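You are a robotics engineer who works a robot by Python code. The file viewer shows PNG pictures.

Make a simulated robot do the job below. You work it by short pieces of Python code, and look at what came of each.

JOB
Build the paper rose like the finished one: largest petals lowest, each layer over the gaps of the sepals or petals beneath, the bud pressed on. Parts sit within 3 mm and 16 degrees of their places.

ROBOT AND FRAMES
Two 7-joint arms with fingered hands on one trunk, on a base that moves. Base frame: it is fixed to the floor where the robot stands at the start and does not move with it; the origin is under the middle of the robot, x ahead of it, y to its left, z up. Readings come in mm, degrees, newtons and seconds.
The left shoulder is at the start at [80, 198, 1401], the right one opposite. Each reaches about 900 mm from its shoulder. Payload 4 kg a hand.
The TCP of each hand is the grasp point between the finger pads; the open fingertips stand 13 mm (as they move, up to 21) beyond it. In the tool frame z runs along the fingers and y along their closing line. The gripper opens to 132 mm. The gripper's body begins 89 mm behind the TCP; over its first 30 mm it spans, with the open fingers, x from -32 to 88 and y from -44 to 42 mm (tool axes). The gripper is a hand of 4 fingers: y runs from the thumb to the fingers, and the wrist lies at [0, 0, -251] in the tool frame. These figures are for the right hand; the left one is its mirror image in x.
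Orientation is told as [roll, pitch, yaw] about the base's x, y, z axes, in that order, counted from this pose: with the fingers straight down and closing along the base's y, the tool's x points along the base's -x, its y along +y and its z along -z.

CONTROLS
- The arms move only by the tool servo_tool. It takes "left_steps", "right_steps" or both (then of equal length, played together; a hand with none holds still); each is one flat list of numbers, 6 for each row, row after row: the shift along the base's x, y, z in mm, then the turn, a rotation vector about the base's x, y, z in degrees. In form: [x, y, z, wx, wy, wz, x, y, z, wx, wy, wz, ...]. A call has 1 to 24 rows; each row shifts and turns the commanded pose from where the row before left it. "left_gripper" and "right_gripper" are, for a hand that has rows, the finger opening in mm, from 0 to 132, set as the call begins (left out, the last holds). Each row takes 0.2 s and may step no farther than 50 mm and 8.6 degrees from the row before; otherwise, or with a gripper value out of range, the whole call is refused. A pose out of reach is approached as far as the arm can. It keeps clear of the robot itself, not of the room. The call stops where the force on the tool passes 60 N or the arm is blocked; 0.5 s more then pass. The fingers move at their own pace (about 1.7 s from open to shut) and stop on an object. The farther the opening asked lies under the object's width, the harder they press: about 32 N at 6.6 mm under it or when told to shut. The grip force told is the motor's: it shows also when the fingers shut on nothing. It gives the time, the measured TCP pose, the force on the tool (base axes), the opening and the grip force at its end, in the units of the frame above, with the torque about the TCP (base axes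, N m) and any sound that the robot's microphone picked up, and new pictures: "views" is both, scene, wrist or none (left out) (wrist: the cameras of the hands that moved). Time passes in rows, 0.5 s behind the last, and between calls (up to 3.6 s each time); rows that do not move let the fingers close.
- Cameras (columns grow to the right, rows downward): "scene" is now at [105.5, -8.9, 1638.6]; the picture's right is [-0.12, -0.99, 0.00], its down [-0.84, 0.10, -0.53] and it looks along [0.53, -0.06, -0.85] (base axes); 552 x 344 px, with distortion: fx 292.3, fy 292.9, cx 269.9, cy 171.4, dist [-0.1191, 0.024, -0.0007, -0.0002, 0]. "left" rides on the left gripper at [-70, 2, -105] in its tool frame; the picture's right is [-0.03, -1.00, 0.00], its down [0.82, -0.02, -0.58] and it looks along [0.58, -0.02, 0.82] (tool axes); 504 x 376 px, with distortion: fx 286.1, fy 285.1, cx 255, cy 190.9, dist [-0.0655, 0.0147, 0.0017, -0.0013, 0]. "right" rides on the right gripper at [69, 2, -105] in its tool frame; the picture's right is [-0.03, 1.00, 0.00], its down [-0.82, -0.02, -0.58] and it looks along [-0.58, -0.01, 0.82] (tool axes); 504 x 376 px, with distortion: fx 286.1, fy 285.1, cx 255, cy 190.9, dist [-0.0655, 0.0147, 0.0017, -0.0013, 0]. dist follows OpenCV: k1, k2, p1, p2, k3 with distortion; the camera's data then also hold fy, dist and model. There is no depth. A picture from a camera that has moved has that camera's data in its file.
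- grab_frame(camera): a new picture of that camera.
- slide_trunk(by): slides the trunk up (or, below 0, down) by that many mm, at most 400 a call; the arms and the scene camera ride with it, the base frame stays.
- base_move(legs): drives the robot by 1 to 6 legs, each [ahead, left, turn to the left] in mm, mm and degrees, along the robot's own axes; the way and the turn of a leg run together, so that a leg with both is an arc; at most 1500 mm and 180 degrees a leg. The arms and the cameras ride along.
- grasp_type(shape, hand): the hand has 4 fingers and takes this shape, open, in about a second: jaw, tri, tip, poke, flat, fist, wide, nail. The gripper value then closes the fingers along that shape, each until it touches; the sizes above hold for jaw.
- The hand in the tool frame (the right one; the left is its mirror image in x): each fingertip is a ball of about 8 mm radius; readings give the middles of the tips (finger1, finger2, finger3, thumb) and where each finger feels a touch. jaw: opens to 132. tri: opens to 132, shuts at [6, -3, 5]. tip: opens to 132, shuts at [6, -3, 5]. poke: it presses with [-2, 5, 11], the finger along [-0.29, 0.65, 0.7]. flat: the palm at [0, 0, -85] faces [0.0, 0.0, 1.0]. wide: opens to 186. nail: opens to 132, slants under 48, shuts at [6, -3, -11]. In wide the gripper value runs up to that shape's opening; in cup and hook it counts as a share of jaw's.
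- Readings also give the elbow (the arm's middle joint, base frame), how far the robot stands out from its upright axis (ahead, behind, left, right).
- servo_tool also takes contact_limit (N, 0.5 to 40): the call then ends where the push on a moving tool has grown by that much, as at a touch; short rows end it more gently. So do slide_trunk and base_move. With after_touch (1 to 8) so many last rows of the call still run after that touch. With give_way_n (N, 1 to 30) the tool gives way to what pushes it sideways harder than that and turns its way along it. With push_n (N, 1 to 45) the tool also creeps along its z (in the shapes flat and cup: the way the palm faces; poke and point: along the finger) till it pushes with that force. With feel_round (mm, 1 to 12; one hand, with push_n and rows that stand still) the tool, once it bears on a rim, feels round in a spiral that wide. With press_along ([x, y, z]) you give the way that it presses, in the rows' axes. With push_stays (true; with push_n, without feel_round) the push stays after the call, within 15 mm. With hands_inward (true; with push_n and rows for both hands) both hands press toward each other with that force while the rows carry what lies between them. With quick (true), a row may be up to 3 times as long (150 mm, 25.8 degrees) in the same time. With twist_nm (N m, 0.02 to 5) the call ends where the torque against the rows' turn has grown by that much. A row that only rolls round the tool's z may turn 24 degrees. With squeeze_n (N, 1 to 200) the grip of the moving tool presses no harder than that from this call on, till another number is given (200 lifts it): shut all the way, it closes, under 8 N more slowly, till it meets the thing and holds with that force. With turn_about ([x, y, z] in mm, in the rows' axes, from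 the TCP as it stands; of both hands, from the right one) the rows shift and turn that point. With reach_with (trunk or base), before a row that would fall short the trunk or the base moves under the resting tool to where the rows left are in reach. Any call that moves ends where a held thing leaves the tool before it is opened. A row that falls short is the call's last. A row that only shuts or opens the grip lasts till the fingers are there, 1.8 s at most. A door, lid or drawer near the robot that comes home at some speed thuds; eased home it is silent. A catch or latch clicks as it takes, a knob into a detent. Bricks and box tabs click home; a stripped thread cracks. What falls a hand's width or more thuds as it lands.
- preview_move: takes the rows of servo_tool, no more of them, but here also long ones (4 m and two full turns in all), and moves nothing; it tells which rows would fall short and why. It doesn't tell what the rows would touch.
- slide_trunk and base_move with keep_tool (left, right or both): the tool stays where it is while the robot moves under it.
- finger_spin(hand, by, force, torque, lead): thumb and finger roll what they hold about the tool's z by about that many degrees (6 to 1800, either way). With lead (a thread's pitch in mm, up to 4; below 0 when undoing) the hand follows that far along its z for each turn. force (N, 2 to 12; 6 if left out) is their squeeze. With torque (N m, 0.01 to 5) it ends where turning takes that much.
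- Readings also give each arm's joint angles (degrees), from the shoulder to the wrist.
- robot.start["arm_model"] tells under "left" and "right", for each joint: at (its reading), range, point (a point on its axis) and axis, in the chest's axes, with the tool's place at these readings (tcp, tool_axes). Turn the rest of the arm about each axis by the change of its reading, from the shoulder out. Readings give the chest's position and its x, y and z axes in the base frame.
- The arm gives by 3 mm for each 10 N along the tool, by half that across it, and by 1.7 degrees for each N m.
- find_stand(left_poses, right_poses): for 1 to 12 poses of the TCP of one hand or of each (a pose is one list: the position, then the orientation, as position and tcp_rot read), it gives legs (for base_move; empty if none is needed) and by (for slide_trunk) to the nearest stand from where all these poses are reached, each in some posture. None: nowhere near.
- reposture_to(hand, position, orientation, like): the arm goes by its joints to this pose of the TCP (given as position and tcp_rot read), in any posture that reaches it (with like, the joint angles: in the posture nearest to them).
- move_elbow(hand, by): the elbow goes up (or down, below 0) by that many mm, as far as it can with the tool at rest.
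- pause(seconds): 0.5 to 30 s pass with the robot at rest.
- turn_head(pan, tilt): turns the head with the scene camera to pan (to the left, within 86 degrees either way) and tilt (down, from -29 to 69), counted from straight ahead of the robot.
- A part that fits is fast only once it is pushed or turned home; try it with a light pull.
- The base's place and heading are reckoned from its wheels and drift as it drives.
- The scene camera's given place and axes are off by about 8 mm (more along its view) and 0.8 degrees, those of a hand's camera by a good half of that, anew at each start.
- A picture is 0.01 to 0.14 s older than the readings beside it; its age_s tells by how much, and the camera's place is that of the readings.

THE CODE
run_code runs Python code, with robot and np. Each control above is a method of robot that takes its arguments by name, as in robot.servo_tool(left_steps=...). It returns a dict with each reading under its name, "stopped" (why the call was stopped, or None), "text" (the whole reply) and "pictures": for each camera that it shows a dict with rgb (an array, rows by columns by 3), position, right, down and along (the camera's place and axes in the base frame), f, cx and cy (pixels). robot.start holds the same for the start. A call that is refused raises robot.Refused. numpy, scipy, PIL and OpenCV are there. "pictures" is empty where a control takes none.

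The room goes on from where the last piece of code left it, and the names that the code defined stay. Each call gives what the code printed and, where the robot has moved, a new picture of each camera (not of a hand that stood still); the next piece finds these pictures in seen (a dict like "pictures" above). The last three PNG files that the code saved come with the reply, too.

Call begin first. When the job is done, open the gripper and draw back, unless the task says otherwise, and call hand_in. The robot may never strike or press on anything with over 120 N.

Request:
begin()

```text
The code runs in /workdir/runs/start0.
t: 0.0
left_position: [362.7, 136.8, 986.1]
left_tcp_rot: [-0.1, 0.0, 0.0]
left_ft_force: [0.4, -0.4, 0.0]
left_moment: [0.0, 0.04, 0.01]
left_grip_width: 131.9
left_grip_force: 0.1
left_shape: jaw
left_fingertips: [[-18.2, 73.8, 4.6], [18.4, 73.7, 5.3], [18.3, -73.8, 5.1], [-17.3, -74.0, 5.1]]
left_joint angles: [-12.3, -44.3, 73.0, 84.6, 118.6, 149.6, -139.2]
left_elbow: [74.7, 199.0, 1151.1]
right_position: [350.0, -167.4, 1059.7]
right_tcp_rot: [0.0, 0.0, 0.0]
right_ft_force: [-0.1, 0.5, -0.7]
right_moment: [0.02, -0.01, -0.01]
right_grip_width: 132.0
right_grip_force: 0.0
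right_shape: jaw
right_fingertips: [[18.1, 74.1, 4.7], [-17.7, 74.3, 5.2], [-17.5, -73.9, 5.0], [18.0, -74.6, 5.1]]
right_joint angles: [-6.4, -58.7, 95.1, 81.7, 105.8, 163.9, 22.2]
right_elbow: [62.0, -199.8, 1199.2]
trunk travel left (down, up): [-810.0, 30.0]
robot x, y, heading: [0.2, -0.9, -0.1]
stands out: [459.0, 275.0, 286.0, 275.0]
chest position: [0.5, 0.5, 1400.1]
chest axes: [[1.0, 0.0, -0.0008], [0.0, 1.0, 0.0001], [0.0008, -0.0001, 1.0]]
head pan, tilt: [-6.8, 57.8]
at 0 s; pictures: scene, right, left
```

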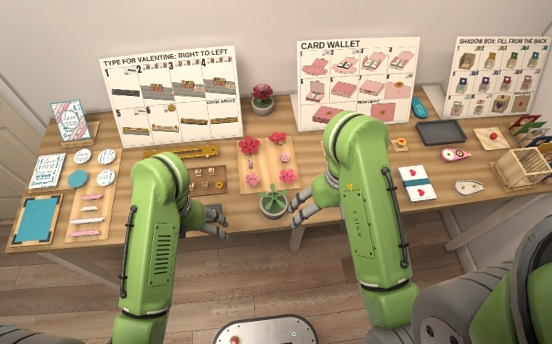

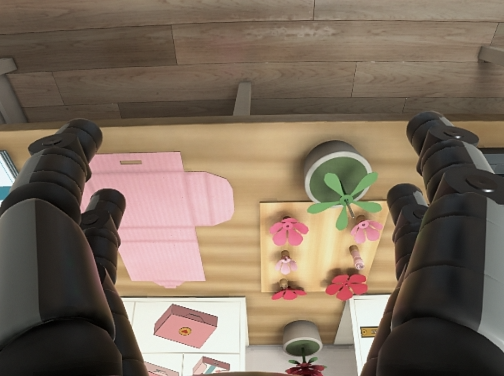

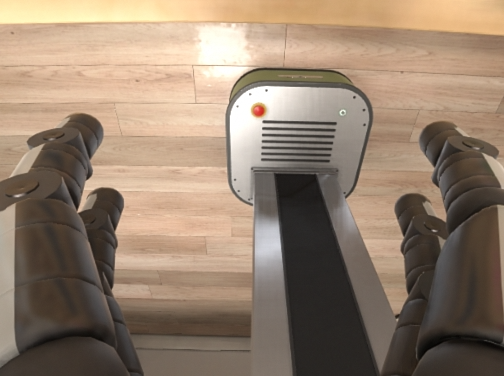

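```python
from PIL import Image
import cv2, json
print(robot.start.keys())
for k,v in robot.start['pictures'].items():
    print(k,{a:(b if a!='rgb' else b.shape) for a,b in v.items()})
print(robot.start['arm_model'])
def crop(p,box,s,name):
    im=Image.fromarray(p['rgb']).crop(box)
    im=im.resize((im.width*s,im.height*s),Image.LANCZOS); im.save(name)
crop(robot.start['pictures']['scene'],(210,70,330,230),6,'a.png')
crop(robot.start['pictures']['right'],(240,130,410,376),5,'b.png')
```

```text
dict_keys(['stopped', 'text', 't', 'left_position', 'left_tcp_rot', 'left_ft_force', 'left_moment', 'left_grip_width', 'left_grip_force', 'left_shape', 'left_fingertips', 'left_joint angles', 'left_elbow', 'right_position', 'right_tcp_rot', 'right_ft_force', 'right_moment', 'right_grip_width', 'right_grip_force', 'right_shape', 'right_fingertips', 'right_joint angles', 'right_elbow', 'trunk travel left (down, up)', 'robot x, y, heading', 'stands out', 'chest position', 'chest axes', 'head pan, tilt', 'pictures', 'arm_model'])
scene {'position': array([ 105.5,   -8.9, 1638.6]), 'right': array([-0.1177, -0.993 ,  0.    ]), 'down': array([-0.841 ,  0.0997, -0.5318]), 'along': array([ 0.5281, -0.0626, -0.8468]), 'f': 292.3, 'cx': 269.9, 'cy': 171.4, 'fy': 292.9, 'dist': array([-0.1191,  0.024 , -0.0007, -0.0002,  0.    ]), 'model': 'radial', 'age_s': 0.037, 'rgb': (344, 552, 3)}
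right {'position': array([ 281.4, -166.9, 1163.8]), 'right': array([2.550e-02, 9.997e-01, 7.000e-04]), 'down': array([ 0.8161, -0.0212,  0.5775]), 'along': array([ 0.5773, -0.0142, -0.8164]), 'f': 286.1, 'cx': 255.0, 'cy': 190.9, 'fy': 285.1, 'dist': array([-0.0655,  0.0147,  0.0017, -0.0013,  0.    ]), 'model': 'radial', 'age_s': 0.04, 'rgb': (376, 504, 3)}
left {'position': array([ 433.3,  137.1, 1090.9]), 'right': array([ 2.680e-02, -9.997e-01,  8.000e-04]), 'down': array([-0.8155, -0.0215,  0.5783]), 'along': array([-0.5781, -0.0161, -0.8158]), 'f': 286.1, 'cx': 255.0, 'cy': 190.9, 'fy': 285.1, 'dist': array([-0.0655,  0.0147,  0.0017, -0.0013,  0.    ]), 'model': 'radial', 'age_s': 0.03, 'rgb': (376, 504, 3)}
{'left': {'at': [-12.28, -44.27, 73.05, 84.62, 118.57, 149.58, -139.16], 'range': [[-107.0, 107.0], [-66.0, 124.0], [-26.0, 95.0], [2.0, 147.0], [-164.0, 164.0], [-164.0, 164.0], [-172.0, 172.0]], 'point': [[78.8, 197.6, 100.2], [78.9, 197.6, 0.2], [-35.6, 222.5, -120.2], [74.4, 198.6, -249.9], [175.9, 176.5, -244.1], [361.9, 136.0, -161.6], [362.0, 136.0, -231.6]], 'axis': [[-0.0008, 0.0001, 1.0], [-0.2127, -0.9771, -0.0001], [-0.2127, -0.9771, -0.0001], [-0.2127, -0.9771, -0.0001], [-0.8964, 0.1952, -0.3979], [-0.656, 0.5665, 0.4988], [-0.0014, 0.0008, 1.0]], 'slides': [False, False, False, False, False, False, False], 'tcp': [362.2, 135.8, -412.9], 'tool_axes': [[-1.0, -0.0002, -0.0014], [-0.0002, 1.0, -0.0008], [0.0014, -0.0008, -1.0]]}, 'right': {'at': [-6.39, -58.72, 95.1, 81.66, 105.82, 163.86, 22.21], 'range': [[-107.0, 107.0], [-66.0, 124.0], [-26.0, 95.0], [2.0, 147.0], [-164.0, 164.0], [-164.0, 164.0], [-172.0, 172.0]], 'point': [[78.8, -197.4, 100.3], [78.9, -197.4, 0.2], [-63.7, -213.4, -87.1], [64.2, -199.1, -200.8], [166.7, -187.6, -186.6], [348.6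, -167.3, -88.9], [348.6, -167.3, -158.9]], 'axis': [[0.0008, -0.0001, -1.0], [0.1112, -0.9938, 0.0002], [0.1112, -0.9938, 0.0002], [0.1112, -0.9938, 0.0002], [0.8767, 0.0982, 0.4709], [0.8021, 0.3272, -0.4995], [0.0009, -0.0001, -1.0]], 'slides': [False, False, False, False, False, False, False], 'tcp': [348.8, -167.3, -340.3], 'tool_axes': [[-1.0, 0.0, -0.0009], [0.0, 1.0, -0.0001], [0.0009, -0.0001, -1.0]]}}
at 0 s; pictures: a.png, b.png
```

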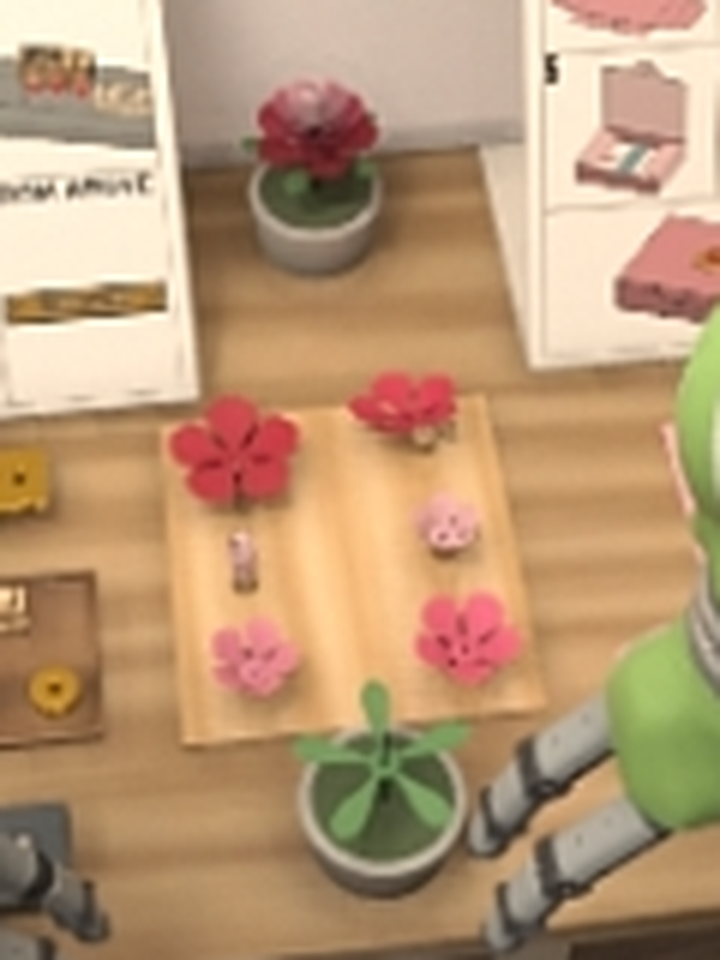

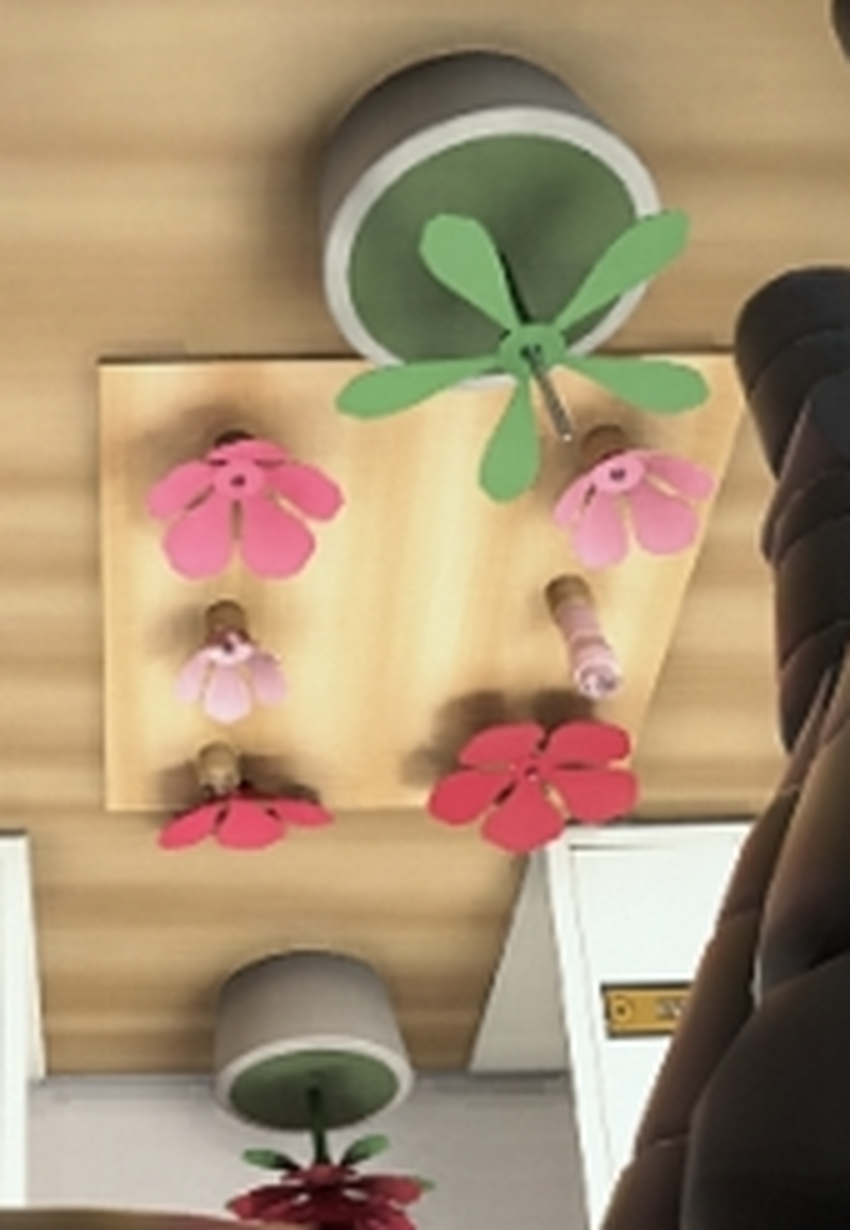

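```python
from scipy.spatial.transform import Rotation as Rot
def K(p): return np.array([[p['f'],0,p['cx']],[0,p.get('fy',p['f']),p['cy']],[0,0,1.]])
def Rc(p):
    M=np.array([p['right'],p['down'],p['along']],float)
    u,s,vt=np.linalg.svd(M); return u@vt
def ray(p,uv):
    n=cv2.undistortPoints(np.array([[uv]],float),K(p),np.array(p['dist'],float))[0,0]
    d=Rc(p).T@np.array([n[0],n[1],1.]); return np.array(p['position'],float),d/np.linalg.norm(d)
def proj(p,X):
    X=np.atleast_2d(np.array(X,float)); Y=(X-np.array(p['position']))@Rc(p).T
    uv,_=cv2.projectPoints(Y,np.zeros(3),np.zeros(3),K(p),np.array(p['dist'],float)); return uv[:,0]
def onz(p,uv,z):
    o,d=ray(p,uv); return o+d*(z-o[2])/d[2]
def tri(obs):
    A=np.zeros((3,3));b=np.zeros(3);rs=[]
    for p,uv in obs:
        o,d=ray(p,uv);M=np.eye(3)-np.outer(d,d);A+=M;b+=M@o;rs.append((o,M))
    X=np.linalg.solve(A,b); return X.round(1),[round(float(np.linalg.norm(M@(X-o))),1) for o,M in rs]
S0=robot.start['pictures']['scene'];R0=robot.start['pictures']['right']
a=lambda x,y:(210+(x+.5)/6-.5,70+(y+.5)/6-.5)
b=lambda x,y:(240+(x+.5)/5-.5,130+(y+.5)/5-.5)
for n,pa,pb in [('sepal',(385,768),(530,350)),('pink',(465,648),(237,482)),('lpink',(254,660),(619,474)),('small',(447,535),(229,646)),('bud',(242,540),(597,683)),('big',(236,462),(532,772)),('peg',(425,432),(218,770)),('trayFR',(545,710),(100,360)),('trayBR',(487,395),(106,808)),('modelsoil',(316,192),(316,1085))]:
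    print(n,tri([(S0,a(*pa)),(R0,b(*pb))]))
```

```text
sepal (array([481.2, -65.3, 898.9]), [2.4, 2.4])
pink (array([ 580.3, -122.7,  833.5]), [3.0, 3.0])
lpink (array([580.5,  -7.3, 837.7]), [0.7, 0.7])
small (array([ 649.7, -123. ,  839.2]), [2.8, 2.8])
bud (array([641.3,  -9. , 865.8]), [2.2, 2.2])
big (array([710. , -11.8, 846.6]), [4.5, 4.5])
peg (array([ 730.3, -122.6,  829. ]), [3.2, 3.2])
trayFR (array([ 552.9, -164.2,  805.4]), [3.2, 3.2])
trayBR (array([ 754.6, -164.1,  827.5]), [3.9, 3.9])
modelsoil (array([892.5, -77.5, 869.3]), [4.4, 4.4])
at 0 s; pictures: none, as the robot has not moved
```

```python
RZ=np.diag([-1.,1,-1])
last=dict(robot.start)
def Rof(rpy): return Rot.from_euler('xyz',rpy,degrees=True).as_matrix()@RZ
def rpyof(R): return Rot.from_matrix(R@RZ).as_euler('xyz',degrees=True)
def pose(h): return np.array(last[h+'_position'],float),Rof(last[h+'_tcp_rot'])
def upd(r):
    global last
    last.update({k:v for k,v in r.items()}); return r
def rows_to(h,P,R=None,step=40,ang=8,nmin=1):
    p0,R0_=pose(h)
    if R is None: R=R0_
    elif np.shape(R)==(3,): R=Rof(R)
    d=np.array(P,float)-p0; w=Rot.from_matrix(R@R0_.T).as_rotvec(degrees=True)
    n=int(max(nmin,np.ceil(np.linalg.norm(d)/step),np.ceil(np.linalg.norm(w)/ang)))
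    return [list(d/n)+list(w/n)]*n
def brief(h,r=None):
    r=r or last
    print(h,'pos',r[h+'_position'],'rot',r[h+'_tcp_rot'],'F',r[h+'_ft_force'],'w',r[h+'_grip_width'],'gf',r[h+'_grip_force'],'stop',r.get('stopped'))
def servo(h,rows,grip=None,quiet=False,**kw):
    r=None
    for i in range(0,len(rows),24):
        a={h+'_steps':[float(x) for row in rows[i:i+24] for x in row]}
        if grip is not None: a[h+'_gripper']=float(grip)
        r=upd(robot.servo_tool(**a,**kw))
        if r['stopped']: break
    if not quiet: brief(h,r)
    return r
def go(h,P,R=None,grip=None,step=40,ang=8,**kw):
    return servo(h,rows_to(h,P,R,step,ang),grip,**kw)
def prev(h,P,R=None):
    rows=rows_to(h,P,R,step=60,ang=15)
    r=robot.preview_move(**{h+'_steps':[float(x) for row in rows for x in row]}); print(r['text']); return r
PIC={}
def snap(cam,name=None,n=1):
    ps=[robot.grab_frame(camera=cam)['pictures'][cam] for i in range(n)]
    p=dict(ps[-1]); p['rgb']=np.mean([q['rgb'] for q in ps],0).round().astype(np.uint8)
    if name: PIC[name]=p
    return p
def show(p,name,box=None,s=2,rot=0):
    im=Image.fromarray(p['rgb'])
    if box: im=im.crop(box)
    im=im.resize((int(im.width*s),int(im.height*s)),Image.BICUBIC)
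    if rot: im=im.rotate(rot,expand=True)
    im.save(name)
PIC['S0']=S0;PIC['R0']=R0
prev('right',[620,-90,980],[0,0,0])
r=go('right',[450,-120,1060],[0,0,0])
r=go('right',[620,-90,980],[0,0,0])
print(r['text'])
p=snap('right','r1',3); show(p,'a.png',s=3,rot=180)
```

```text
every row is in reach
right fingertips at the last pose, as now bent (base frame): [[602.0, -16.0, 975.0], [638.0, -16.0, 975.0], [638.0, -164.0, 975.0], [602.0, -164.0, 975.0]]
right pos [448.2, -121.7, 1057.9] rot [0.0, 0.5, -0.1] F [-0.8, -0.6, 1.1] w 132.0 gf 0.1 stop None
right pos [621.1, -87.4, 980.1] rot [0.1, -0.5, 0.0] F [0.0, 0.5, 0.6] w 132.0 gf 0.1 stop None
t: 2.8
left_position: [362.3, 135.6, 985.8]
left_tcp_rot: [-0.1, 0.0, 0.0]
left_ft_force: [-0.1, -0.3, 0.6]
left_moment: [-0.02, -0.02, 0.02]
left_grip_width: 131.9
left_grip_force: 0.1
left_shape: jaw
left_fingertips: [[-18.2, 73.8, 4.6], [18.4, 73.7, 5.3], [18.3, -73.8, 5.1], [-17.3, -74.0, 5.1]]
left_joint angles: [-12.4, -45.2, 74.3, 84.7, 117.9, 150.4, -139.7]
left_elbow: [76.7, 198.2, 1152.2]
right_position: [621.1, -87.4, 980.1]
right_tcp_rot: [0.1, -0.5, 0.0]
right_ft_force: [0.0, 0.5, 0.6]
right_moment: [-0.01, 0.01, -0.01]
right_grip_width: 132.0
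right_grip_force: 0.1
right_shape: jaw
right_fingertips: [[18.1, 74.1, 4.7], [-17.7, 74.3, 5.2], [-17.5, -73.9, 5.0], [18.0, -74.6, 5.1]]
right_joint angles: [-11.4, 25.7, 40.4, 35.0, 136.1, 125.1, 57.5]
right_elbow: [316.7, -147.4, 1212.5]
right joints allow a turn about the tool's z of: [120.0, -240.0]
trunk travel left (down, up): [-810.0, 30.0]
robot x, y, heading: [0.3, -0.9, -0.1]
stands out: [677.0, 275.0, 287.0, 278.0]
chest position: [2.4, 0.2, 1396.2]
chest axes: [[1.0, 0.0, -0.0017], [0.0, 1.0, -0.0001], [0.0017, 0.0001, 1.0]]
head pan, tilt: [-6.8, 57.8]
at 3 s; pictures: scene, right, a.png
```

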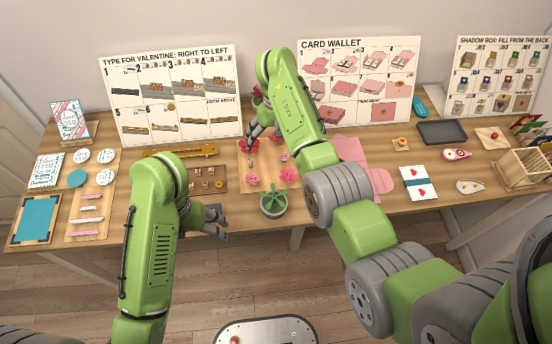

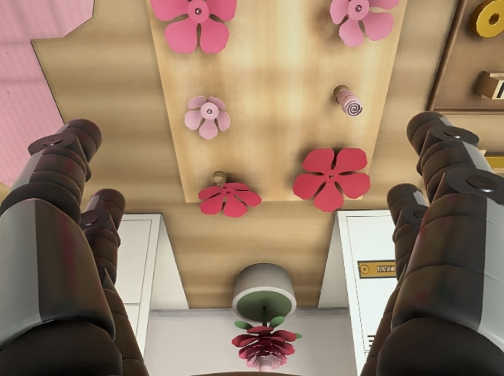

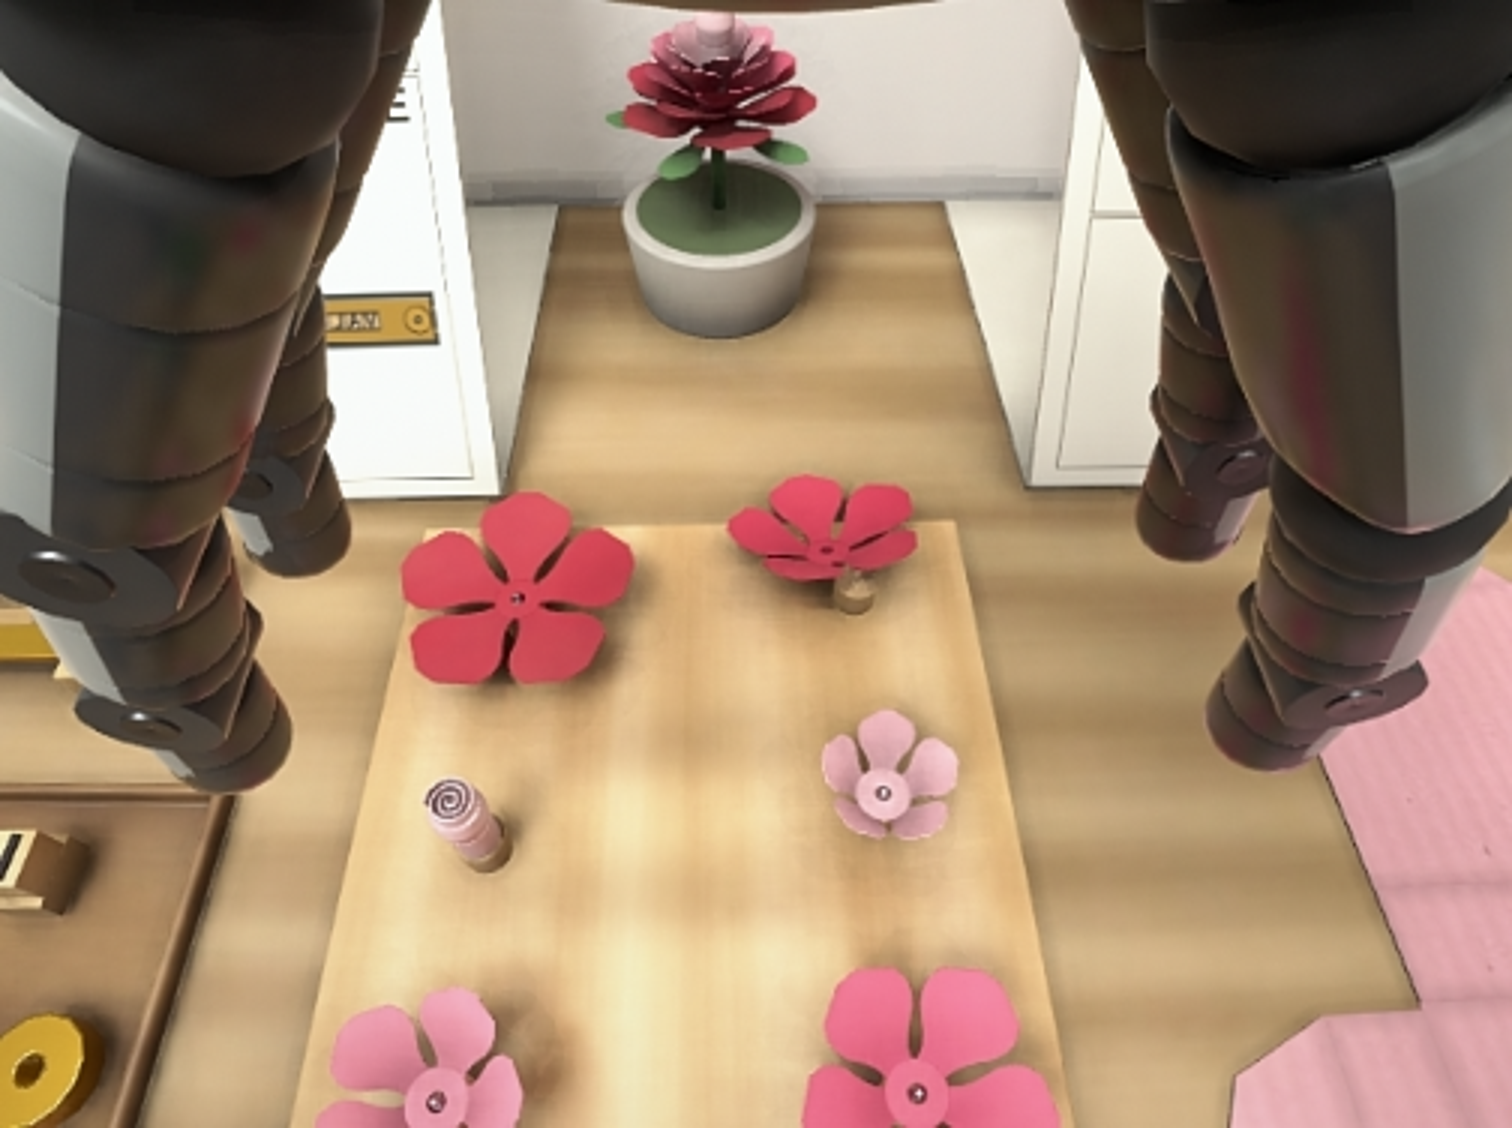

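```python
r=upd(robot.pause(seconds=1)); brief('right')
prev('right',[690,-90,910],[0,0,0])
r=go('right',[690,-90,920],[0,0,0])
r=upd(robot.pause(seconds=1)); brief('right')
p=snap('right','r2',3); show(p,'a.png',s=3,rot=180)
```

```text
right pos [623.9, -89.0, 979.5] rot [0.2, -0.6, 0.1] F [0.8, 0.9, -0.4] w 132.0 gf 0.0 stop None
right hand would fall short: row 2 (row 2: the arm is stretched; short by 14.0 mm and 0.0 degrees; the last pose is in reach with the trunk moved by -50.0 mm; with reach_with the robot looks for a place from which the rows are in reach)
right fingertips at the last pose, as now bent (base frame): [[670.0, -15.0, 907.0], [706.0, -15.0, 907.0], [706.0, -163.0, 908.0], [670.0, -163.0, 908.0]]
right pos [681.4, -89.5, 928.2] rot [-0.3, 0.1, 0.0] F [0.9, 0.0, 0.0] w 132.0 gf 0.1 stop None
right pos [681.5, -89.3, 928.1] rot [-0.3, 0.1, 0.0] F [-0.6, -0.5, 0.1] w 132.0 gf 0.1 stop None
at 6 s; pictures: scene, right, a.png
```

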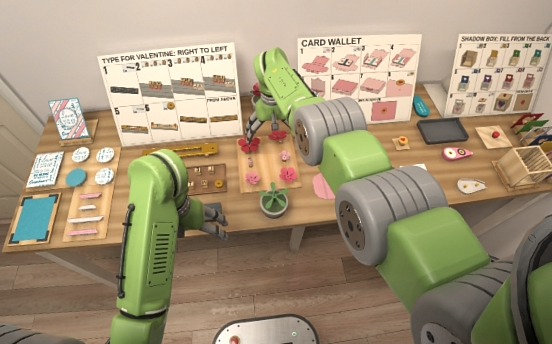

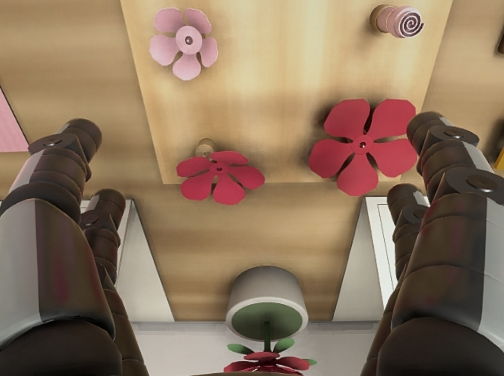

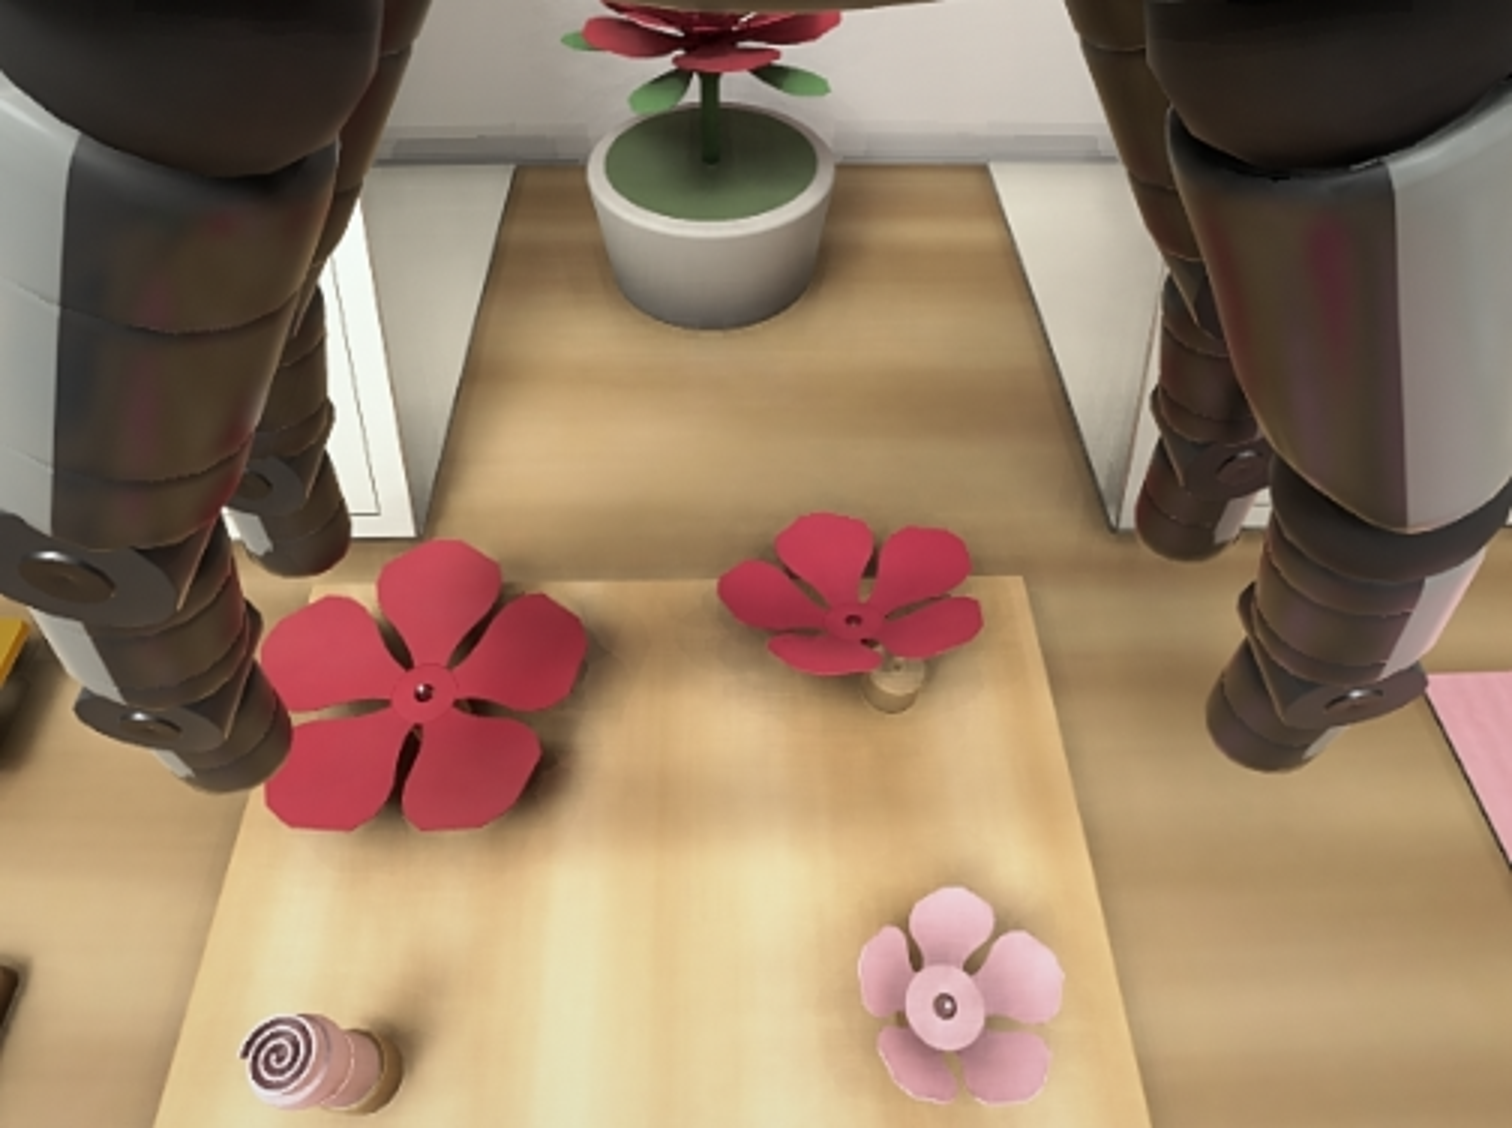

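```python
print('foot',tri([(S0,(294,250)),(R0,(243,83))]),onz(S0,(294,250),0),onz(R0,(243,83),0))
print('edge',onz(S0,(270,228),800),onz(R0,(250,119),800),onz(S0,(60,248),800))
r1,r2=PIC['r1'],PIC['r2']
c=lambda x,y:(503-((x+.5)/3-.5),375-((y+.5)/3-.5))
for n,p1,p2 in [('bigpin',(517,598),(423,692)),('smallpin',(883,792),(945,1005)),('bud',(449,799),(279,1056)),('fallenhole',(826,549),(853,620)),('trayBR',(953,521),(1021,576)),('pegtop',(856,582),(897,668)),('modelsoil',(718,207),(710,160)),('boardR',(1027,487),(1119,528)),('boardL',(502,496),(415,538))]:
    print(n,tri([(r1,c(*p1)),(r2,c(*p2))]))
print(tri([(r1,c(517,598)),(r2,c(423,692)),(R0,b(532,772))]))
print(tri([(r1,c(883,792)),(r2,c(945,1005)),(R0,b(229,646))]))
print(tri([(r1,c(953,521)),(r2,c(1021,576)),(R0,b(106,808))]))
print(tri([(r1,c(918,1093)),(R0,b(237,482))]))
print(tri([(r1,c(436,1102)),(R0,b(619,474))]))
print(tri([(r1,c(449,799)),(r2,c(279,1056)),(R0,b(597,683))]))
```

```text
foot (array([ 619.2, -224.1, -137.9]), [7.3, 7.3]) [ 585.56638925 -204.47263249    0.        ] [ 577.38976482 -221.01629943    0.        ]
edge [427.44864676 -47.37328038 800.        ] [ 421.17550863 -176.82697584  800.        ] [427.06402633 606.79767829 800.        ]
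bigpin (array([701.8, -16.8, 854.4]), [0.9, 0.9])
smallpin (array([ 633. , -125.8,  860.5]), [0.6, 0.6])
bud (array([625. , -15.9, 882. ]), [1.1, 1.1])
fallenhole (array([ 714.1, -116.5,  862.1]), [0.4, 0.4])
trayBR (array([ 731.8, -162.4,  852.6]), [0.1, 0.1])
pegtop (array([ 702.2, -125.3,  860.5]), [0.6, 0.6])
modelsoil (array([922.9, -82.8, 854.9]), [0.6, 0.6])
boardR (array([ 744.7, -190.6,  855. ]), [0.2, 0.2])
boardL (array([753.8,  -1.8, 844. ]), [0.6, 0.6])
(array([700. , -18.4, 857.7]), [1.4, 0.6, 1.0])
(array([ 634.1, -126.9,  855.4]), [1.0, 0.8, 0.3])
(array([ 741.2, -167.3,  839.4]), [1.0, 0.8, 0.2])
(array([ 561.7, -126.7,  856.5]), [1.0, 1.0])
(array([561.7, -15.7, 857.3]), [1.0, 1.0])
(array([625.1, -16.6, 881.6]), [1.8, 0.5, 1.5])
at 6 s; pictures: none, as the robot has not moved
```

```python
r=go('right',[520,-130,1100],[0,0,0])
prev('left',[380,230,1120],[0,0,0])
r=go('left',[380,230,1120],[0,0,0])
r=upd(robot.base_move(legs=[[100,0,0]])); print(r['stopped'],r['robot x, y, heading'])
r=upd(robot.slide_trunk(by=-90)); print(r['text'])
```

```text
right pos [516.7, -130.2, 1101.2] rot [0.1, -0.1, 0.0] F [0.2, -0.4, -0.6] w 132.0 gf 0.0 stop None
left hand would fall short: row 3 (row 3: joint 3, 6 at its end (1 is at the shoulder); short by 49.0 mm and 0.0 degrees; no clear posture reaches the last pose from here; it does with the base -141.0 mm ahead and 141.0 to the left; it does with the tool turned by [11.0, -11.0, 0.0] degrees about the base axes; with reach_with the robot looks for a place from which the rows are in reach)
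left fingertips at the last pose, as now bent (base frame): [[397.0, 304.0, 1117.0], [361.0, 304.0, 1117.0], [361.0, 156.0, 1117.0], [397.0, 156.0, 1117.0]]
left pos [377.1, 205.9, 1081.0] rot [0.0, -0.6, 0.0] F [-1.7, 0.3, 0.2] w 131.9 gf 0.0 stop None
None [106.3, 0.9, 0.0]
t: 13.7
left_position: [477.1, 207.2, 990.3]
left_tcp_rot: [0.1, -0.7, 0.0]
left_ft_force: [0.3, 0.1, -0.5]
left_moment: [0.0, 0.01, -0.02]
left_grip_width: 131.9
left_grip_force: 0.1
left_shape: jaw
left_fingertips: [[-18.2, 73.8, 4.6], [18.4, 73.7, 5.3], [18.3, -73.8, 5.1], [-17.3, -74.0, 5.1]]
left_joint angles: [1.6, -49.7, 90.2, 78.2, 105.7, 163.9, -165.9]
left_elbow: [188.4, 196.7, 1129.1]
right_position: [617.0, -129.5, 1011.8]
right_tcp_rot: [0.1, -0.2, 0.2]
right_ft_force: [-1.1, 0.3, -1.0]
right_moment: [-0.01, 0.02, 0.0]
right_grip_width: 132.0
right_grip_force: 0.1
right_shape: jaw
right_fingertips: [[18.1, 74.1, 4.7], [-17.7, 74.3, 5.2], [-17.5, -73.9, 5.0], [18.0, -74.6, 5.1]]
right_joint angles: [-8.7, -8.0, 82.6, 41.1, 114.2, 154.8, 32.7]
right_elbow: [324.8, -178.2, 1163.2]
trunk travel left (down, up): [-746.0, 94.0]
robot x, y, heading: [105.8, 0.9, 0.0]
stands out: [576.0, 275.0, 290.0, 275.0]
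chest position: [102.0, 0.5, 1340.1]
chest axes: [[1.0, 0.0006, -0.0014], [-0.0006, 1.0, -0.0001], [0.0014, 0.0001, 1.0]]
head pan, tilt: [-6.8, 57.8]
at 14 s; pictures: scene, right, left
```

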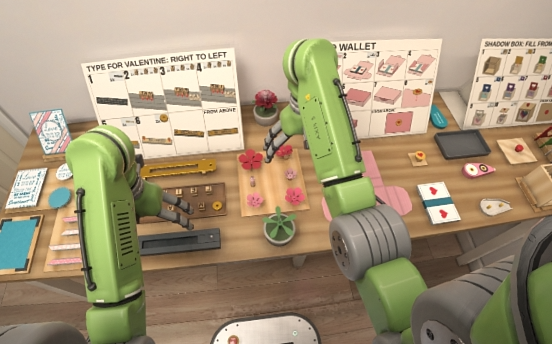

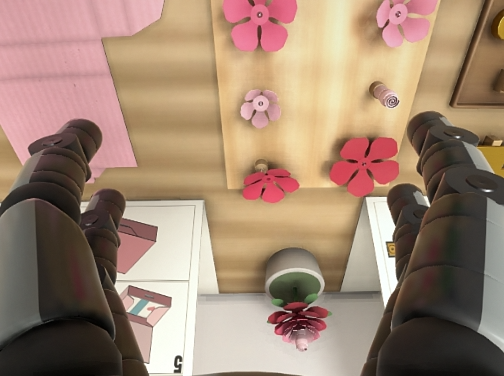

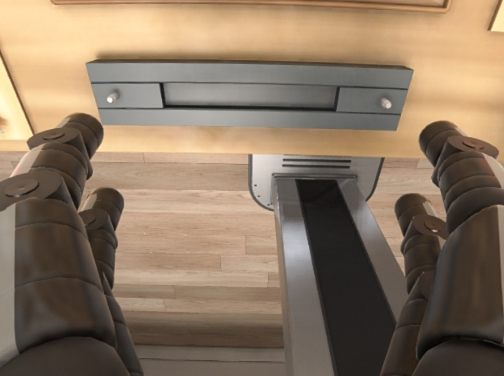

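```python
def reach_ok(h,P,R):
    rows=rows_to(h,P,R,step=60,ang=15)
    r=robot.preview_move(**{h+'_steps':[float(x) for row in rows for x in row]})
    ok=r['text'].startswith('every row is in reach')
    if not ok: print(r['text'][:400])
    return ok
def settle(s=0.8): return upd(robot.pause(seconds=s))
def shot(h,name,n=3):
    settle(); p=snap(h,name,n); p['tcp']=np.array(last[h+'_position'],float); p['R']=Rof(last[h+'_tcp_rot']); p['h']=h
    return p
views=[('c0',[560,-70,1000],[0,0,0]),('c1',[590,-100,980],[0,0,45]),('c2',[620,-110,980],[0,0,90]),('c3',[640,-70,980],[0,0,135]),('c4',[590,-40,980],[0,0,-45]),('c5',[620,-30,980],[0,0,-90])]
for n,P,R in views:
    if n=='c4': go('right',[600,-80,1000],[0,0,45],quiet=True); go('right',[600,-80,1000],[0,0,0],quiet=True)
    if reach_ok('right',P,R):
        go('right',P,R,quiet=True); shot('right',n); brief('right')
def mosaic(names,fn,cols=2,s=1.5):
    ims=[Image.fromarray(PIC[n]['rgb']) for n in names]; w,h=ims[0].size; w=int(w*s);h=int(h*s)
    M=Image.new('RGB',(w*cols,h*((len(ims)+cols-1)//cols)))
    for i,im in enumerate(ims): M.paste(im.resize((w,h),Image.BICUBIC),((i%cols)*w,(i//cols)*h))
    M.save(fn)
mosaic([n for n,_,_ in views if n in PIC],'a.png')
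```

```text
right pos [560.6, -71.3, 999.3] rot [0.0, 0.0, 0.1] F [0.2, -0.5, 0.1] w 132.0 gf 0.1 stop None
right pos [590.1, -99.4, 979.6] rot [0.2, 0.1, 44.9] F [-0.5, -0.5, 1.0] w 132.0 gf 0.1 stop None
right pos [620.7, -110.2, 980.2] rot [-0.1, -0.2, 90.1] F [0.7, 0.3, 0.1] w 132.0 gf 0.0 stop None
right pos [639.0, -70.3, 979.5] rot [0.1, 0.0, 134.8] F [0.6, 0.5, -0.3] w 132.0 gf 0.0 stop None
right pos [591.7, -41.7, 979.4] rot [0.1, -0.4, -45.0] F [0.2, 0.4, 0.4] w 132.0 gf 0.1 stop None
right pos [618.7, -29.0, 979.9] rot [-0.3, -0.1, -90.2] F [0.2, 0.5, 0.7] w 132.0 gf 0.1 stop None
at 33 s; pictures: scene, right, a.png
```

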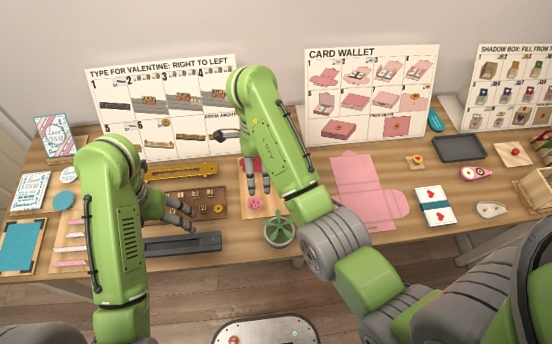

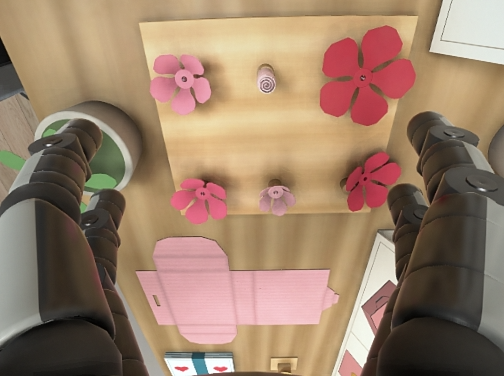

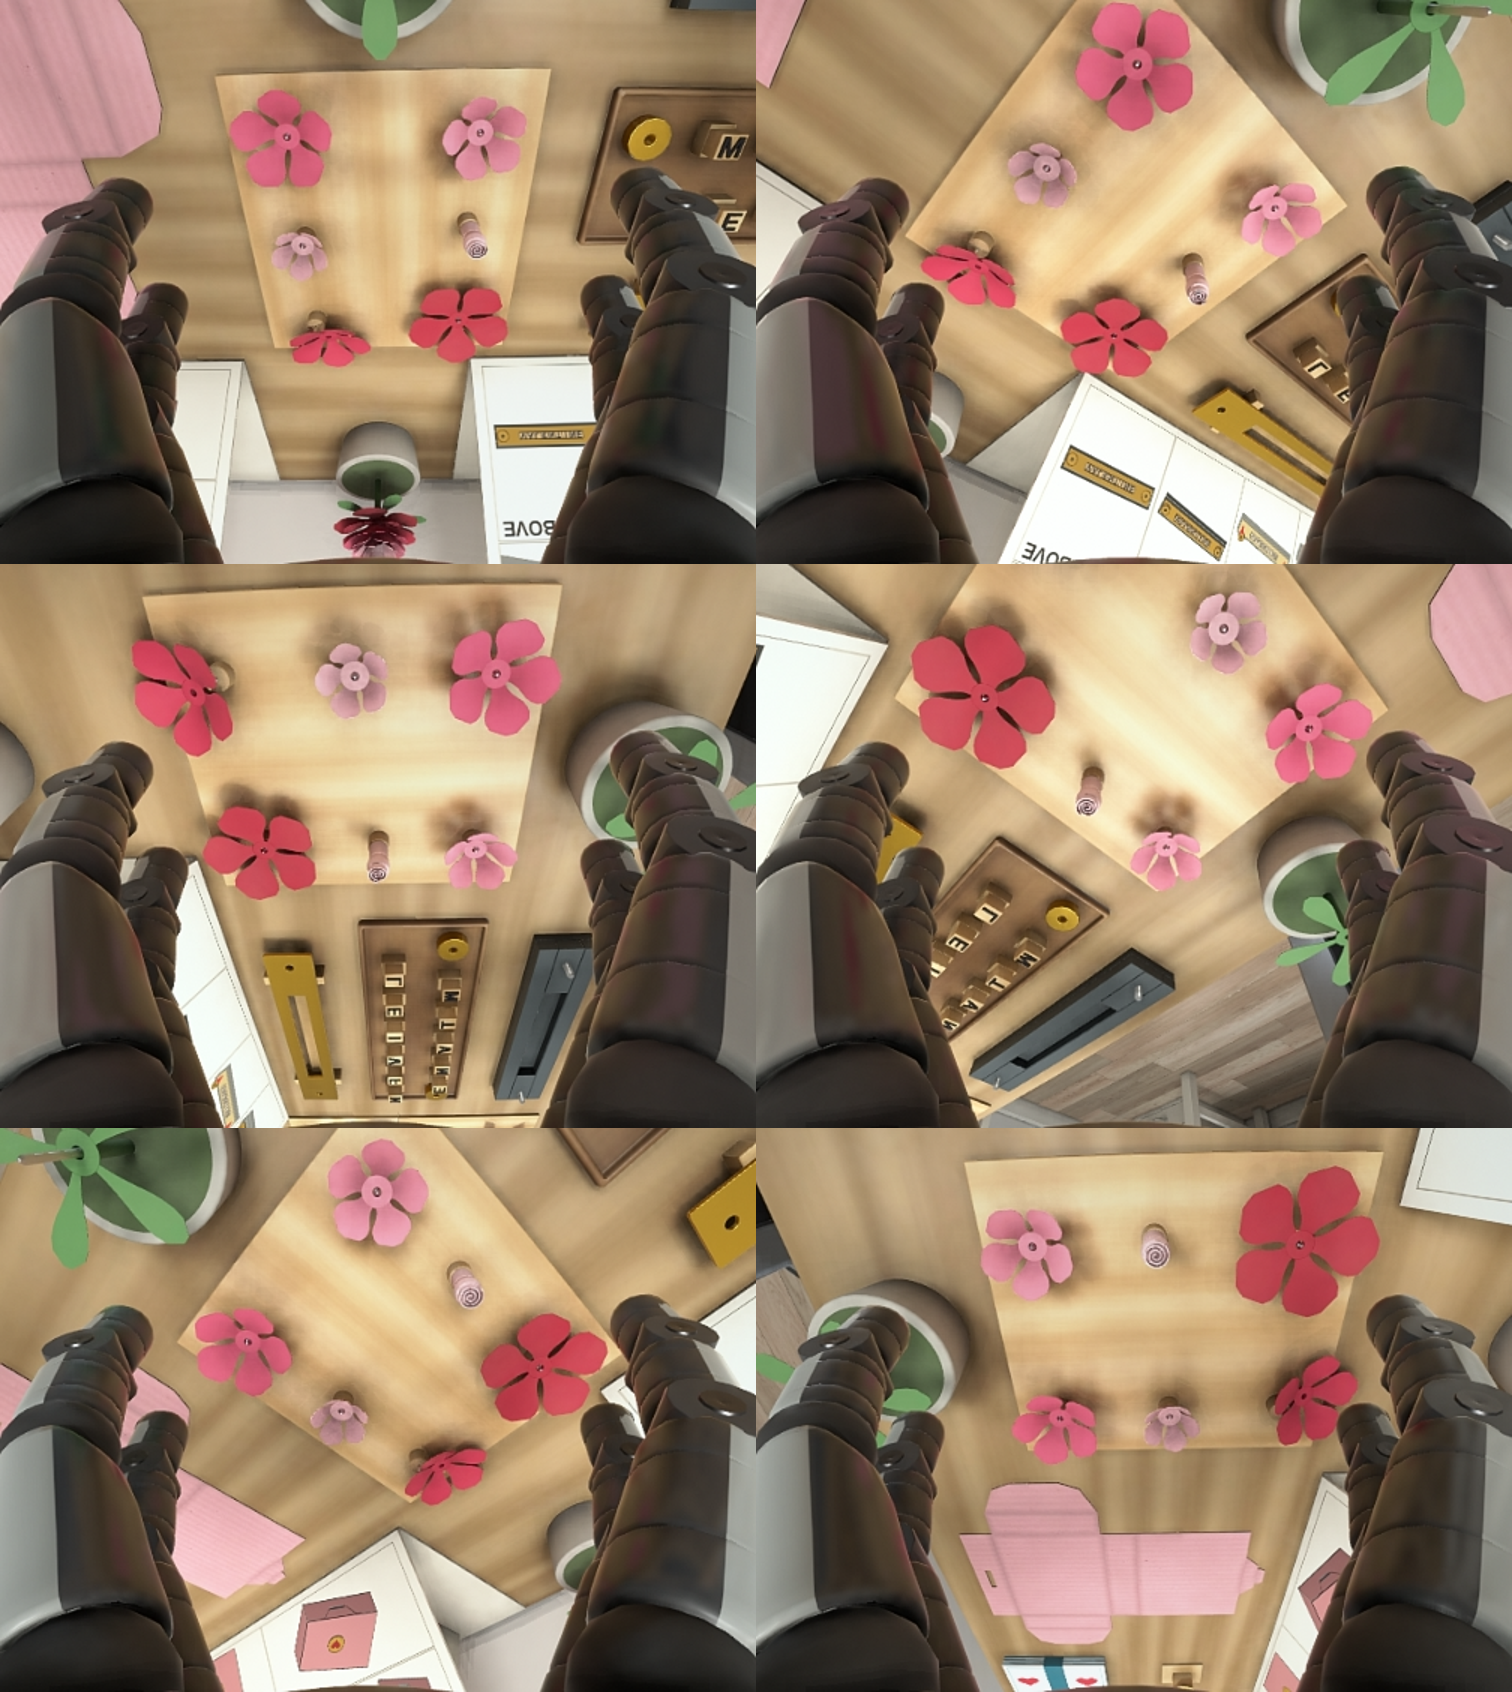

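```python
from scipy.optimize import least_squares
raw={'c0':dict(pink=(287,137),lpink=(480,133),small=(302,245),bud=(478,250),big=(459,321),FR=(215,75),FL=(551,69),BR=(275,347)),
'c1':dict(pink=(1137,64),small=(1046,168),lpink=(1275,208),bud=(1198,296),big=(1114,337),BR=(905,237),FL=(1347,208),fallen=(977,267)),
'c2':dict(small=(355,677),pink=(497,674),lpink=(475,849),bud=(378,875),big=(264,851),BR=(142,596),FR=(562,584),FL=(510,881),fallen=(194,692)),
'c3':dict(small=(1224,629),pink=(1309,729),lpink=(1166,847),bud=(1086,806),big=(985,698),BL=(895,696),FR=(1389,707)),
'c4':dict(lpink=(377,1192),pink=(247,1342),small=(341,1411),bud=(470,1297),big=(541,1368),FR=(178,1340),BL=(621,1353)),
'c5':dict(lpink=(1033,1246),bud=(1157,1256),big=(1300,1245),pink=(1060,1418),small=(1170,1417),fallen=(1305,1396),FL=(965,1162),BL=(1384,1151))}
OBS={}
for i,n in enumerate(['c0','c1','c2','c3','c4','c5']):
    for k,(x,y) in raw[n].items():
        OBS[(n,k)]=((x-756*(i%2)+.5)/1.5-.5,(y-564*(i//2)+.5)/1.5-.5)
CAL={'right':np.zeros(6),'left':np.zeros(6)}
def cor(p,c=None):
    if c is None: c=CAL[p['h']]
    q=dict(p); R=Rc(p)   # corrections in camera axes
    q['position']=np.array(p['position'])+R.T@c[:3]
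    R2=Rot.from_rotvec(c[3:6],degrees=True).as_matrix()@R
    q['right'],q['down'],q['along']=R2
    return q
def BA(OBS,hands=('right',),verbose=True):
    ks=sorted({k for _,k in OBS}); ks=[k for k in ks if sum(1 for (_,kk) in OBS if kk==k)>1]
    X0=[tri([(cor(PIC[n]),uv) for (n,kk),uv in OBS.items() if kk==k])[0] for k in ks]
    nh=len(hands)
    def f(x):
        C=dict(CAL); 
        for i,h in enumerate(hands): C[h]=x[6*i:6*i+6]
        X=dict(zip(ks,x[6*nh:].reshape(-1,3))); Q={n:cor(PIC[n],C[PIC[n]['h']]) for n in {n for n,_ in OBS}}
        res=[proj(Q[n],X[k])[0]-uv for (n,k),uv in OBS.items() if k in X]
        pri=np.concatenate([C[h]/np.array([4,4,4,.5,.5,.5])*0.5 for h in hands])
        return np.concatenate([np.ravel(res),pri])
    s=least_squares(f,np.concatenate([CAL[h] for h in hands]+[np.ravel(X0)]),loss='soft_l1',f_scale=0.7)
    cov=np.linalg.inv(s.jac.T@s.jac)*0.25
    for i,h in enumerate(hands):
        CAL[h]=s.x[6*i:6*i+6]; print(h,CAL[h].round(2),'sd',np.sqrt(np.diag(cov))[6*i:6*i+6].round(2))
    X=dict(zip(ks,s.x[6*nh:].reshape(-1,3)))
    res=s.fun[:-6*nh].reshape(-1,2); print('rms',np.sqrt((res**2).mean()))
    for k in ks: print(k,X[k].round(1))
    if verbose:
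        for (key,r_) in zip([o for o in OBS if o[1] in X],res):
            if np.linalg.norm(r_)>1.0: print(key,r_.round(1))
    return X
PT=BA(OBS)
for n in ['c0','c1','c2','c5']:
    p=PIC[n]; print((p['R'].T@(p['position']-p['tcp'])).round(2),(Rc(p)@p['R']).round(4).tolist())
```

```text
right [ 3.3   0.48  2.03 -0.28  0.71 -0.23] sd [0.98 2.56 3.54 0.2  0.25 0.29]
rms 0.7454168906882265
BL [744.7  25.2 834.6]
BR [ 742.3 -168.2  837.1]
FL [531.7  27.7 836.6]
FR [ 528.6 -165.8  836.2]
big [702.8 -16.9 852.5]
bud [627.3 -14.2 876.8]
fallen [ 726.6 -119.4  840.6]
lpink [562.8 -13.4 851.3]
pink [ 561.  -125.5  852.4]
small [ 634.2 -126.3  852.2]
('c0', 'pink') [-0.5 -2.4]
('c0', 'lpink') [-0.4 -1.9]
('c0', 'small') [-0.  -1.3]
('c0', 'bud') [-1.1 -1.3]
('c0', 'big') [-0.7 -1.6]
('c0', 'FR') [-0.3 -1.4]
('c1', 'pink') [1.  0.6]
('c1', 'small') [1.5 0.5]
('c1', 'bud') [0.7 1.2]
('c1', 'fallen') [ 1.5 -0.1]
('c2', 'FL') [-1.3  0.7]
('c4', 'lpink') [ 1.1 -0.2]
('c4', 'bud') [1.7 0.1]
('c4', 'FR') [-0.   1.3]
('c4', 'BL') [1.6 0.1]
('c5', 'pink') [-0.4  1.7]
[  67.3     2.22 -107.1 ] [[-0.0235, 0.9997, -0.0021], [-0.8163, -0.0204, -0.5773], [-0.5772, -0.0119, 0.8165]]
[  69.48    1.66 -106.17] [[-0.0249, 0.9997, 0.0018], [-0.816, -0.0193, -0.5778], [-0.5775, -0.0158, 0.8162]]
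[  69.13    1.24 -105.94] [[-0.0267, 0.9996, -0.0011], [-0.8169, -0.0225, -0.5763], [-0.5761, -0.0145, 0.8172]]
[  70.22    0.9  -105.13] [[-0.028, 0.9996, -0.0011], [-0.8162, -0.0235, -0.5773], [-0.5771, -0.0152, 0.8165]]
at 33 s; pictures: none, as the robot has not moved
```

```python
Ms=[Rc(PIC[n])@PIC[n]['R'] for n in ['c0','c1','c2','c3','c4','c5']]
Mm=Rot.from_matrix(Ms).mean().as_matrix()
for n in ['c0','c1','c2','c3','c4','c5']:
    p=PIC[n]; print(n,(p['R'].T@(p['position']-p['tcp'])).round(2),Rot.from_matrix(Rc(p)@p['R']@Mm.T).as_rotvec(degrees=True).round(2),p['age_s'])
sv={n:PIC[n] for n in PIC}; calsv=dict(CAL)
for n in ['c0','c1','c2','c3','c4','c5']:
    q=dict(PIC[n]); q['position']=q['tcp']+q['R']@np.array([69,2,-105.]); q['right'],q['down'],q['along']=Mm@q['R'].T; PIC[n]=q
_=BA(OBS)
PIC.update(sv); CAL.update(calsv)
for i in range(4):
    r=settle(); p=snap('right'); print(r['right_position'],r['right_tcp_rot'],p['position'],p['along'],r['robot x, y, heading'])
```

```text
c0 [  67.3     2.22 -107.1 ] [ 0.04 -0.15  0.05] 0.042
c1 [  69.48    1.66 -106.17] [0.07 0.08 0.12] 0.036
c2 [  69.13    1.24 -105.94] [-0.03  0.   -0.06] 0.032
c3 [  68.17    0.23 -107.1 ] [ 0.07  0.05 -0.04] 0.043
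c4 [  70.26    0.75 -105.49] [-0.19 -0.02  0.06] 0.042
c5 [  70.22    0.9  -105.13] [ 0.04  0.04 -0.12] 0.02
right [ 0.77  1.48 -1.11  0.17  0.26  0.33] sd [0.87 2.52 3.43 0.21 0.23 0.29]
rms 0.7451904827988499
BL [742.8  24.6 839.6]
BR [ 741.2 -165.9  843.7]
FL [531.   24.6 842.2]
FR [ 530.7 -167.5  839.9]
big [701.7 -17.4 858. ]
bud [626.7 -15.6 880.8]
fallen [ 726.  -118.   846.9]
lpink [562.7 -15.5 856.1]
pink [ 562.5 -126.6  857. ]
small [ 635.3 -126.8  857.2]
('c0', 'small') [0.8 1.2]
('c0', 'bud') [-0.6  1. ]
('c0', 'FR') [0.4 1.3]
('c0', 'FL') [0.6 1.4]
('c0', 'BR') [0.5 1.1]
('c1', 'FL') [ 0.4 -1.1]
('c1', 'fallen') [1.  0.3]
('c2', 'small') [-0.2 -1.9]
('c2', 'pink') [-0.3 -1.1]
('c2', 'bud') [-0.7 -2. ]
('c2', 'FR') [-0.1 -2.5]
('c4', 'lpink') [-0.  -1.9]
('c4', 'pink') [ 0.3 -1.6]
('c4', 'bud') [ 0.5 -1.5]
('c4', 'BL') [ 0.4 -1.4]
[618.6, -29.0, 979.9] [-0.3, -0.1, -90.2] [ 620.3   41.4 1085. ] [-0.0213 -0.5785 -0.8154] [105.8, 0.9, 0.0]
[618.6, -29.0, 979.9] [-0.3, -0.1, -90.2] [ 620.3   41.4 1085. ] [-0.0214 -0.5785 -0.8155] [105.8, 0.9, 0.0]
[618.6, -29.0, 979.9] [-0.3, -0.1, -90.2] [ 620.3   41.4 1085. ] [-0.0213 -0.5785 -0.8155] [105.8, 0.9, 0.0]
[618.6, -29.0, 979.9] [-0.3, -0.1, -90.2] [ 620.3   41.4 1085. ] [-0.0214 -0.5785 -0.8154] [105.8, 0.9, 0.0]
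at 36 s; pictures: scene
```

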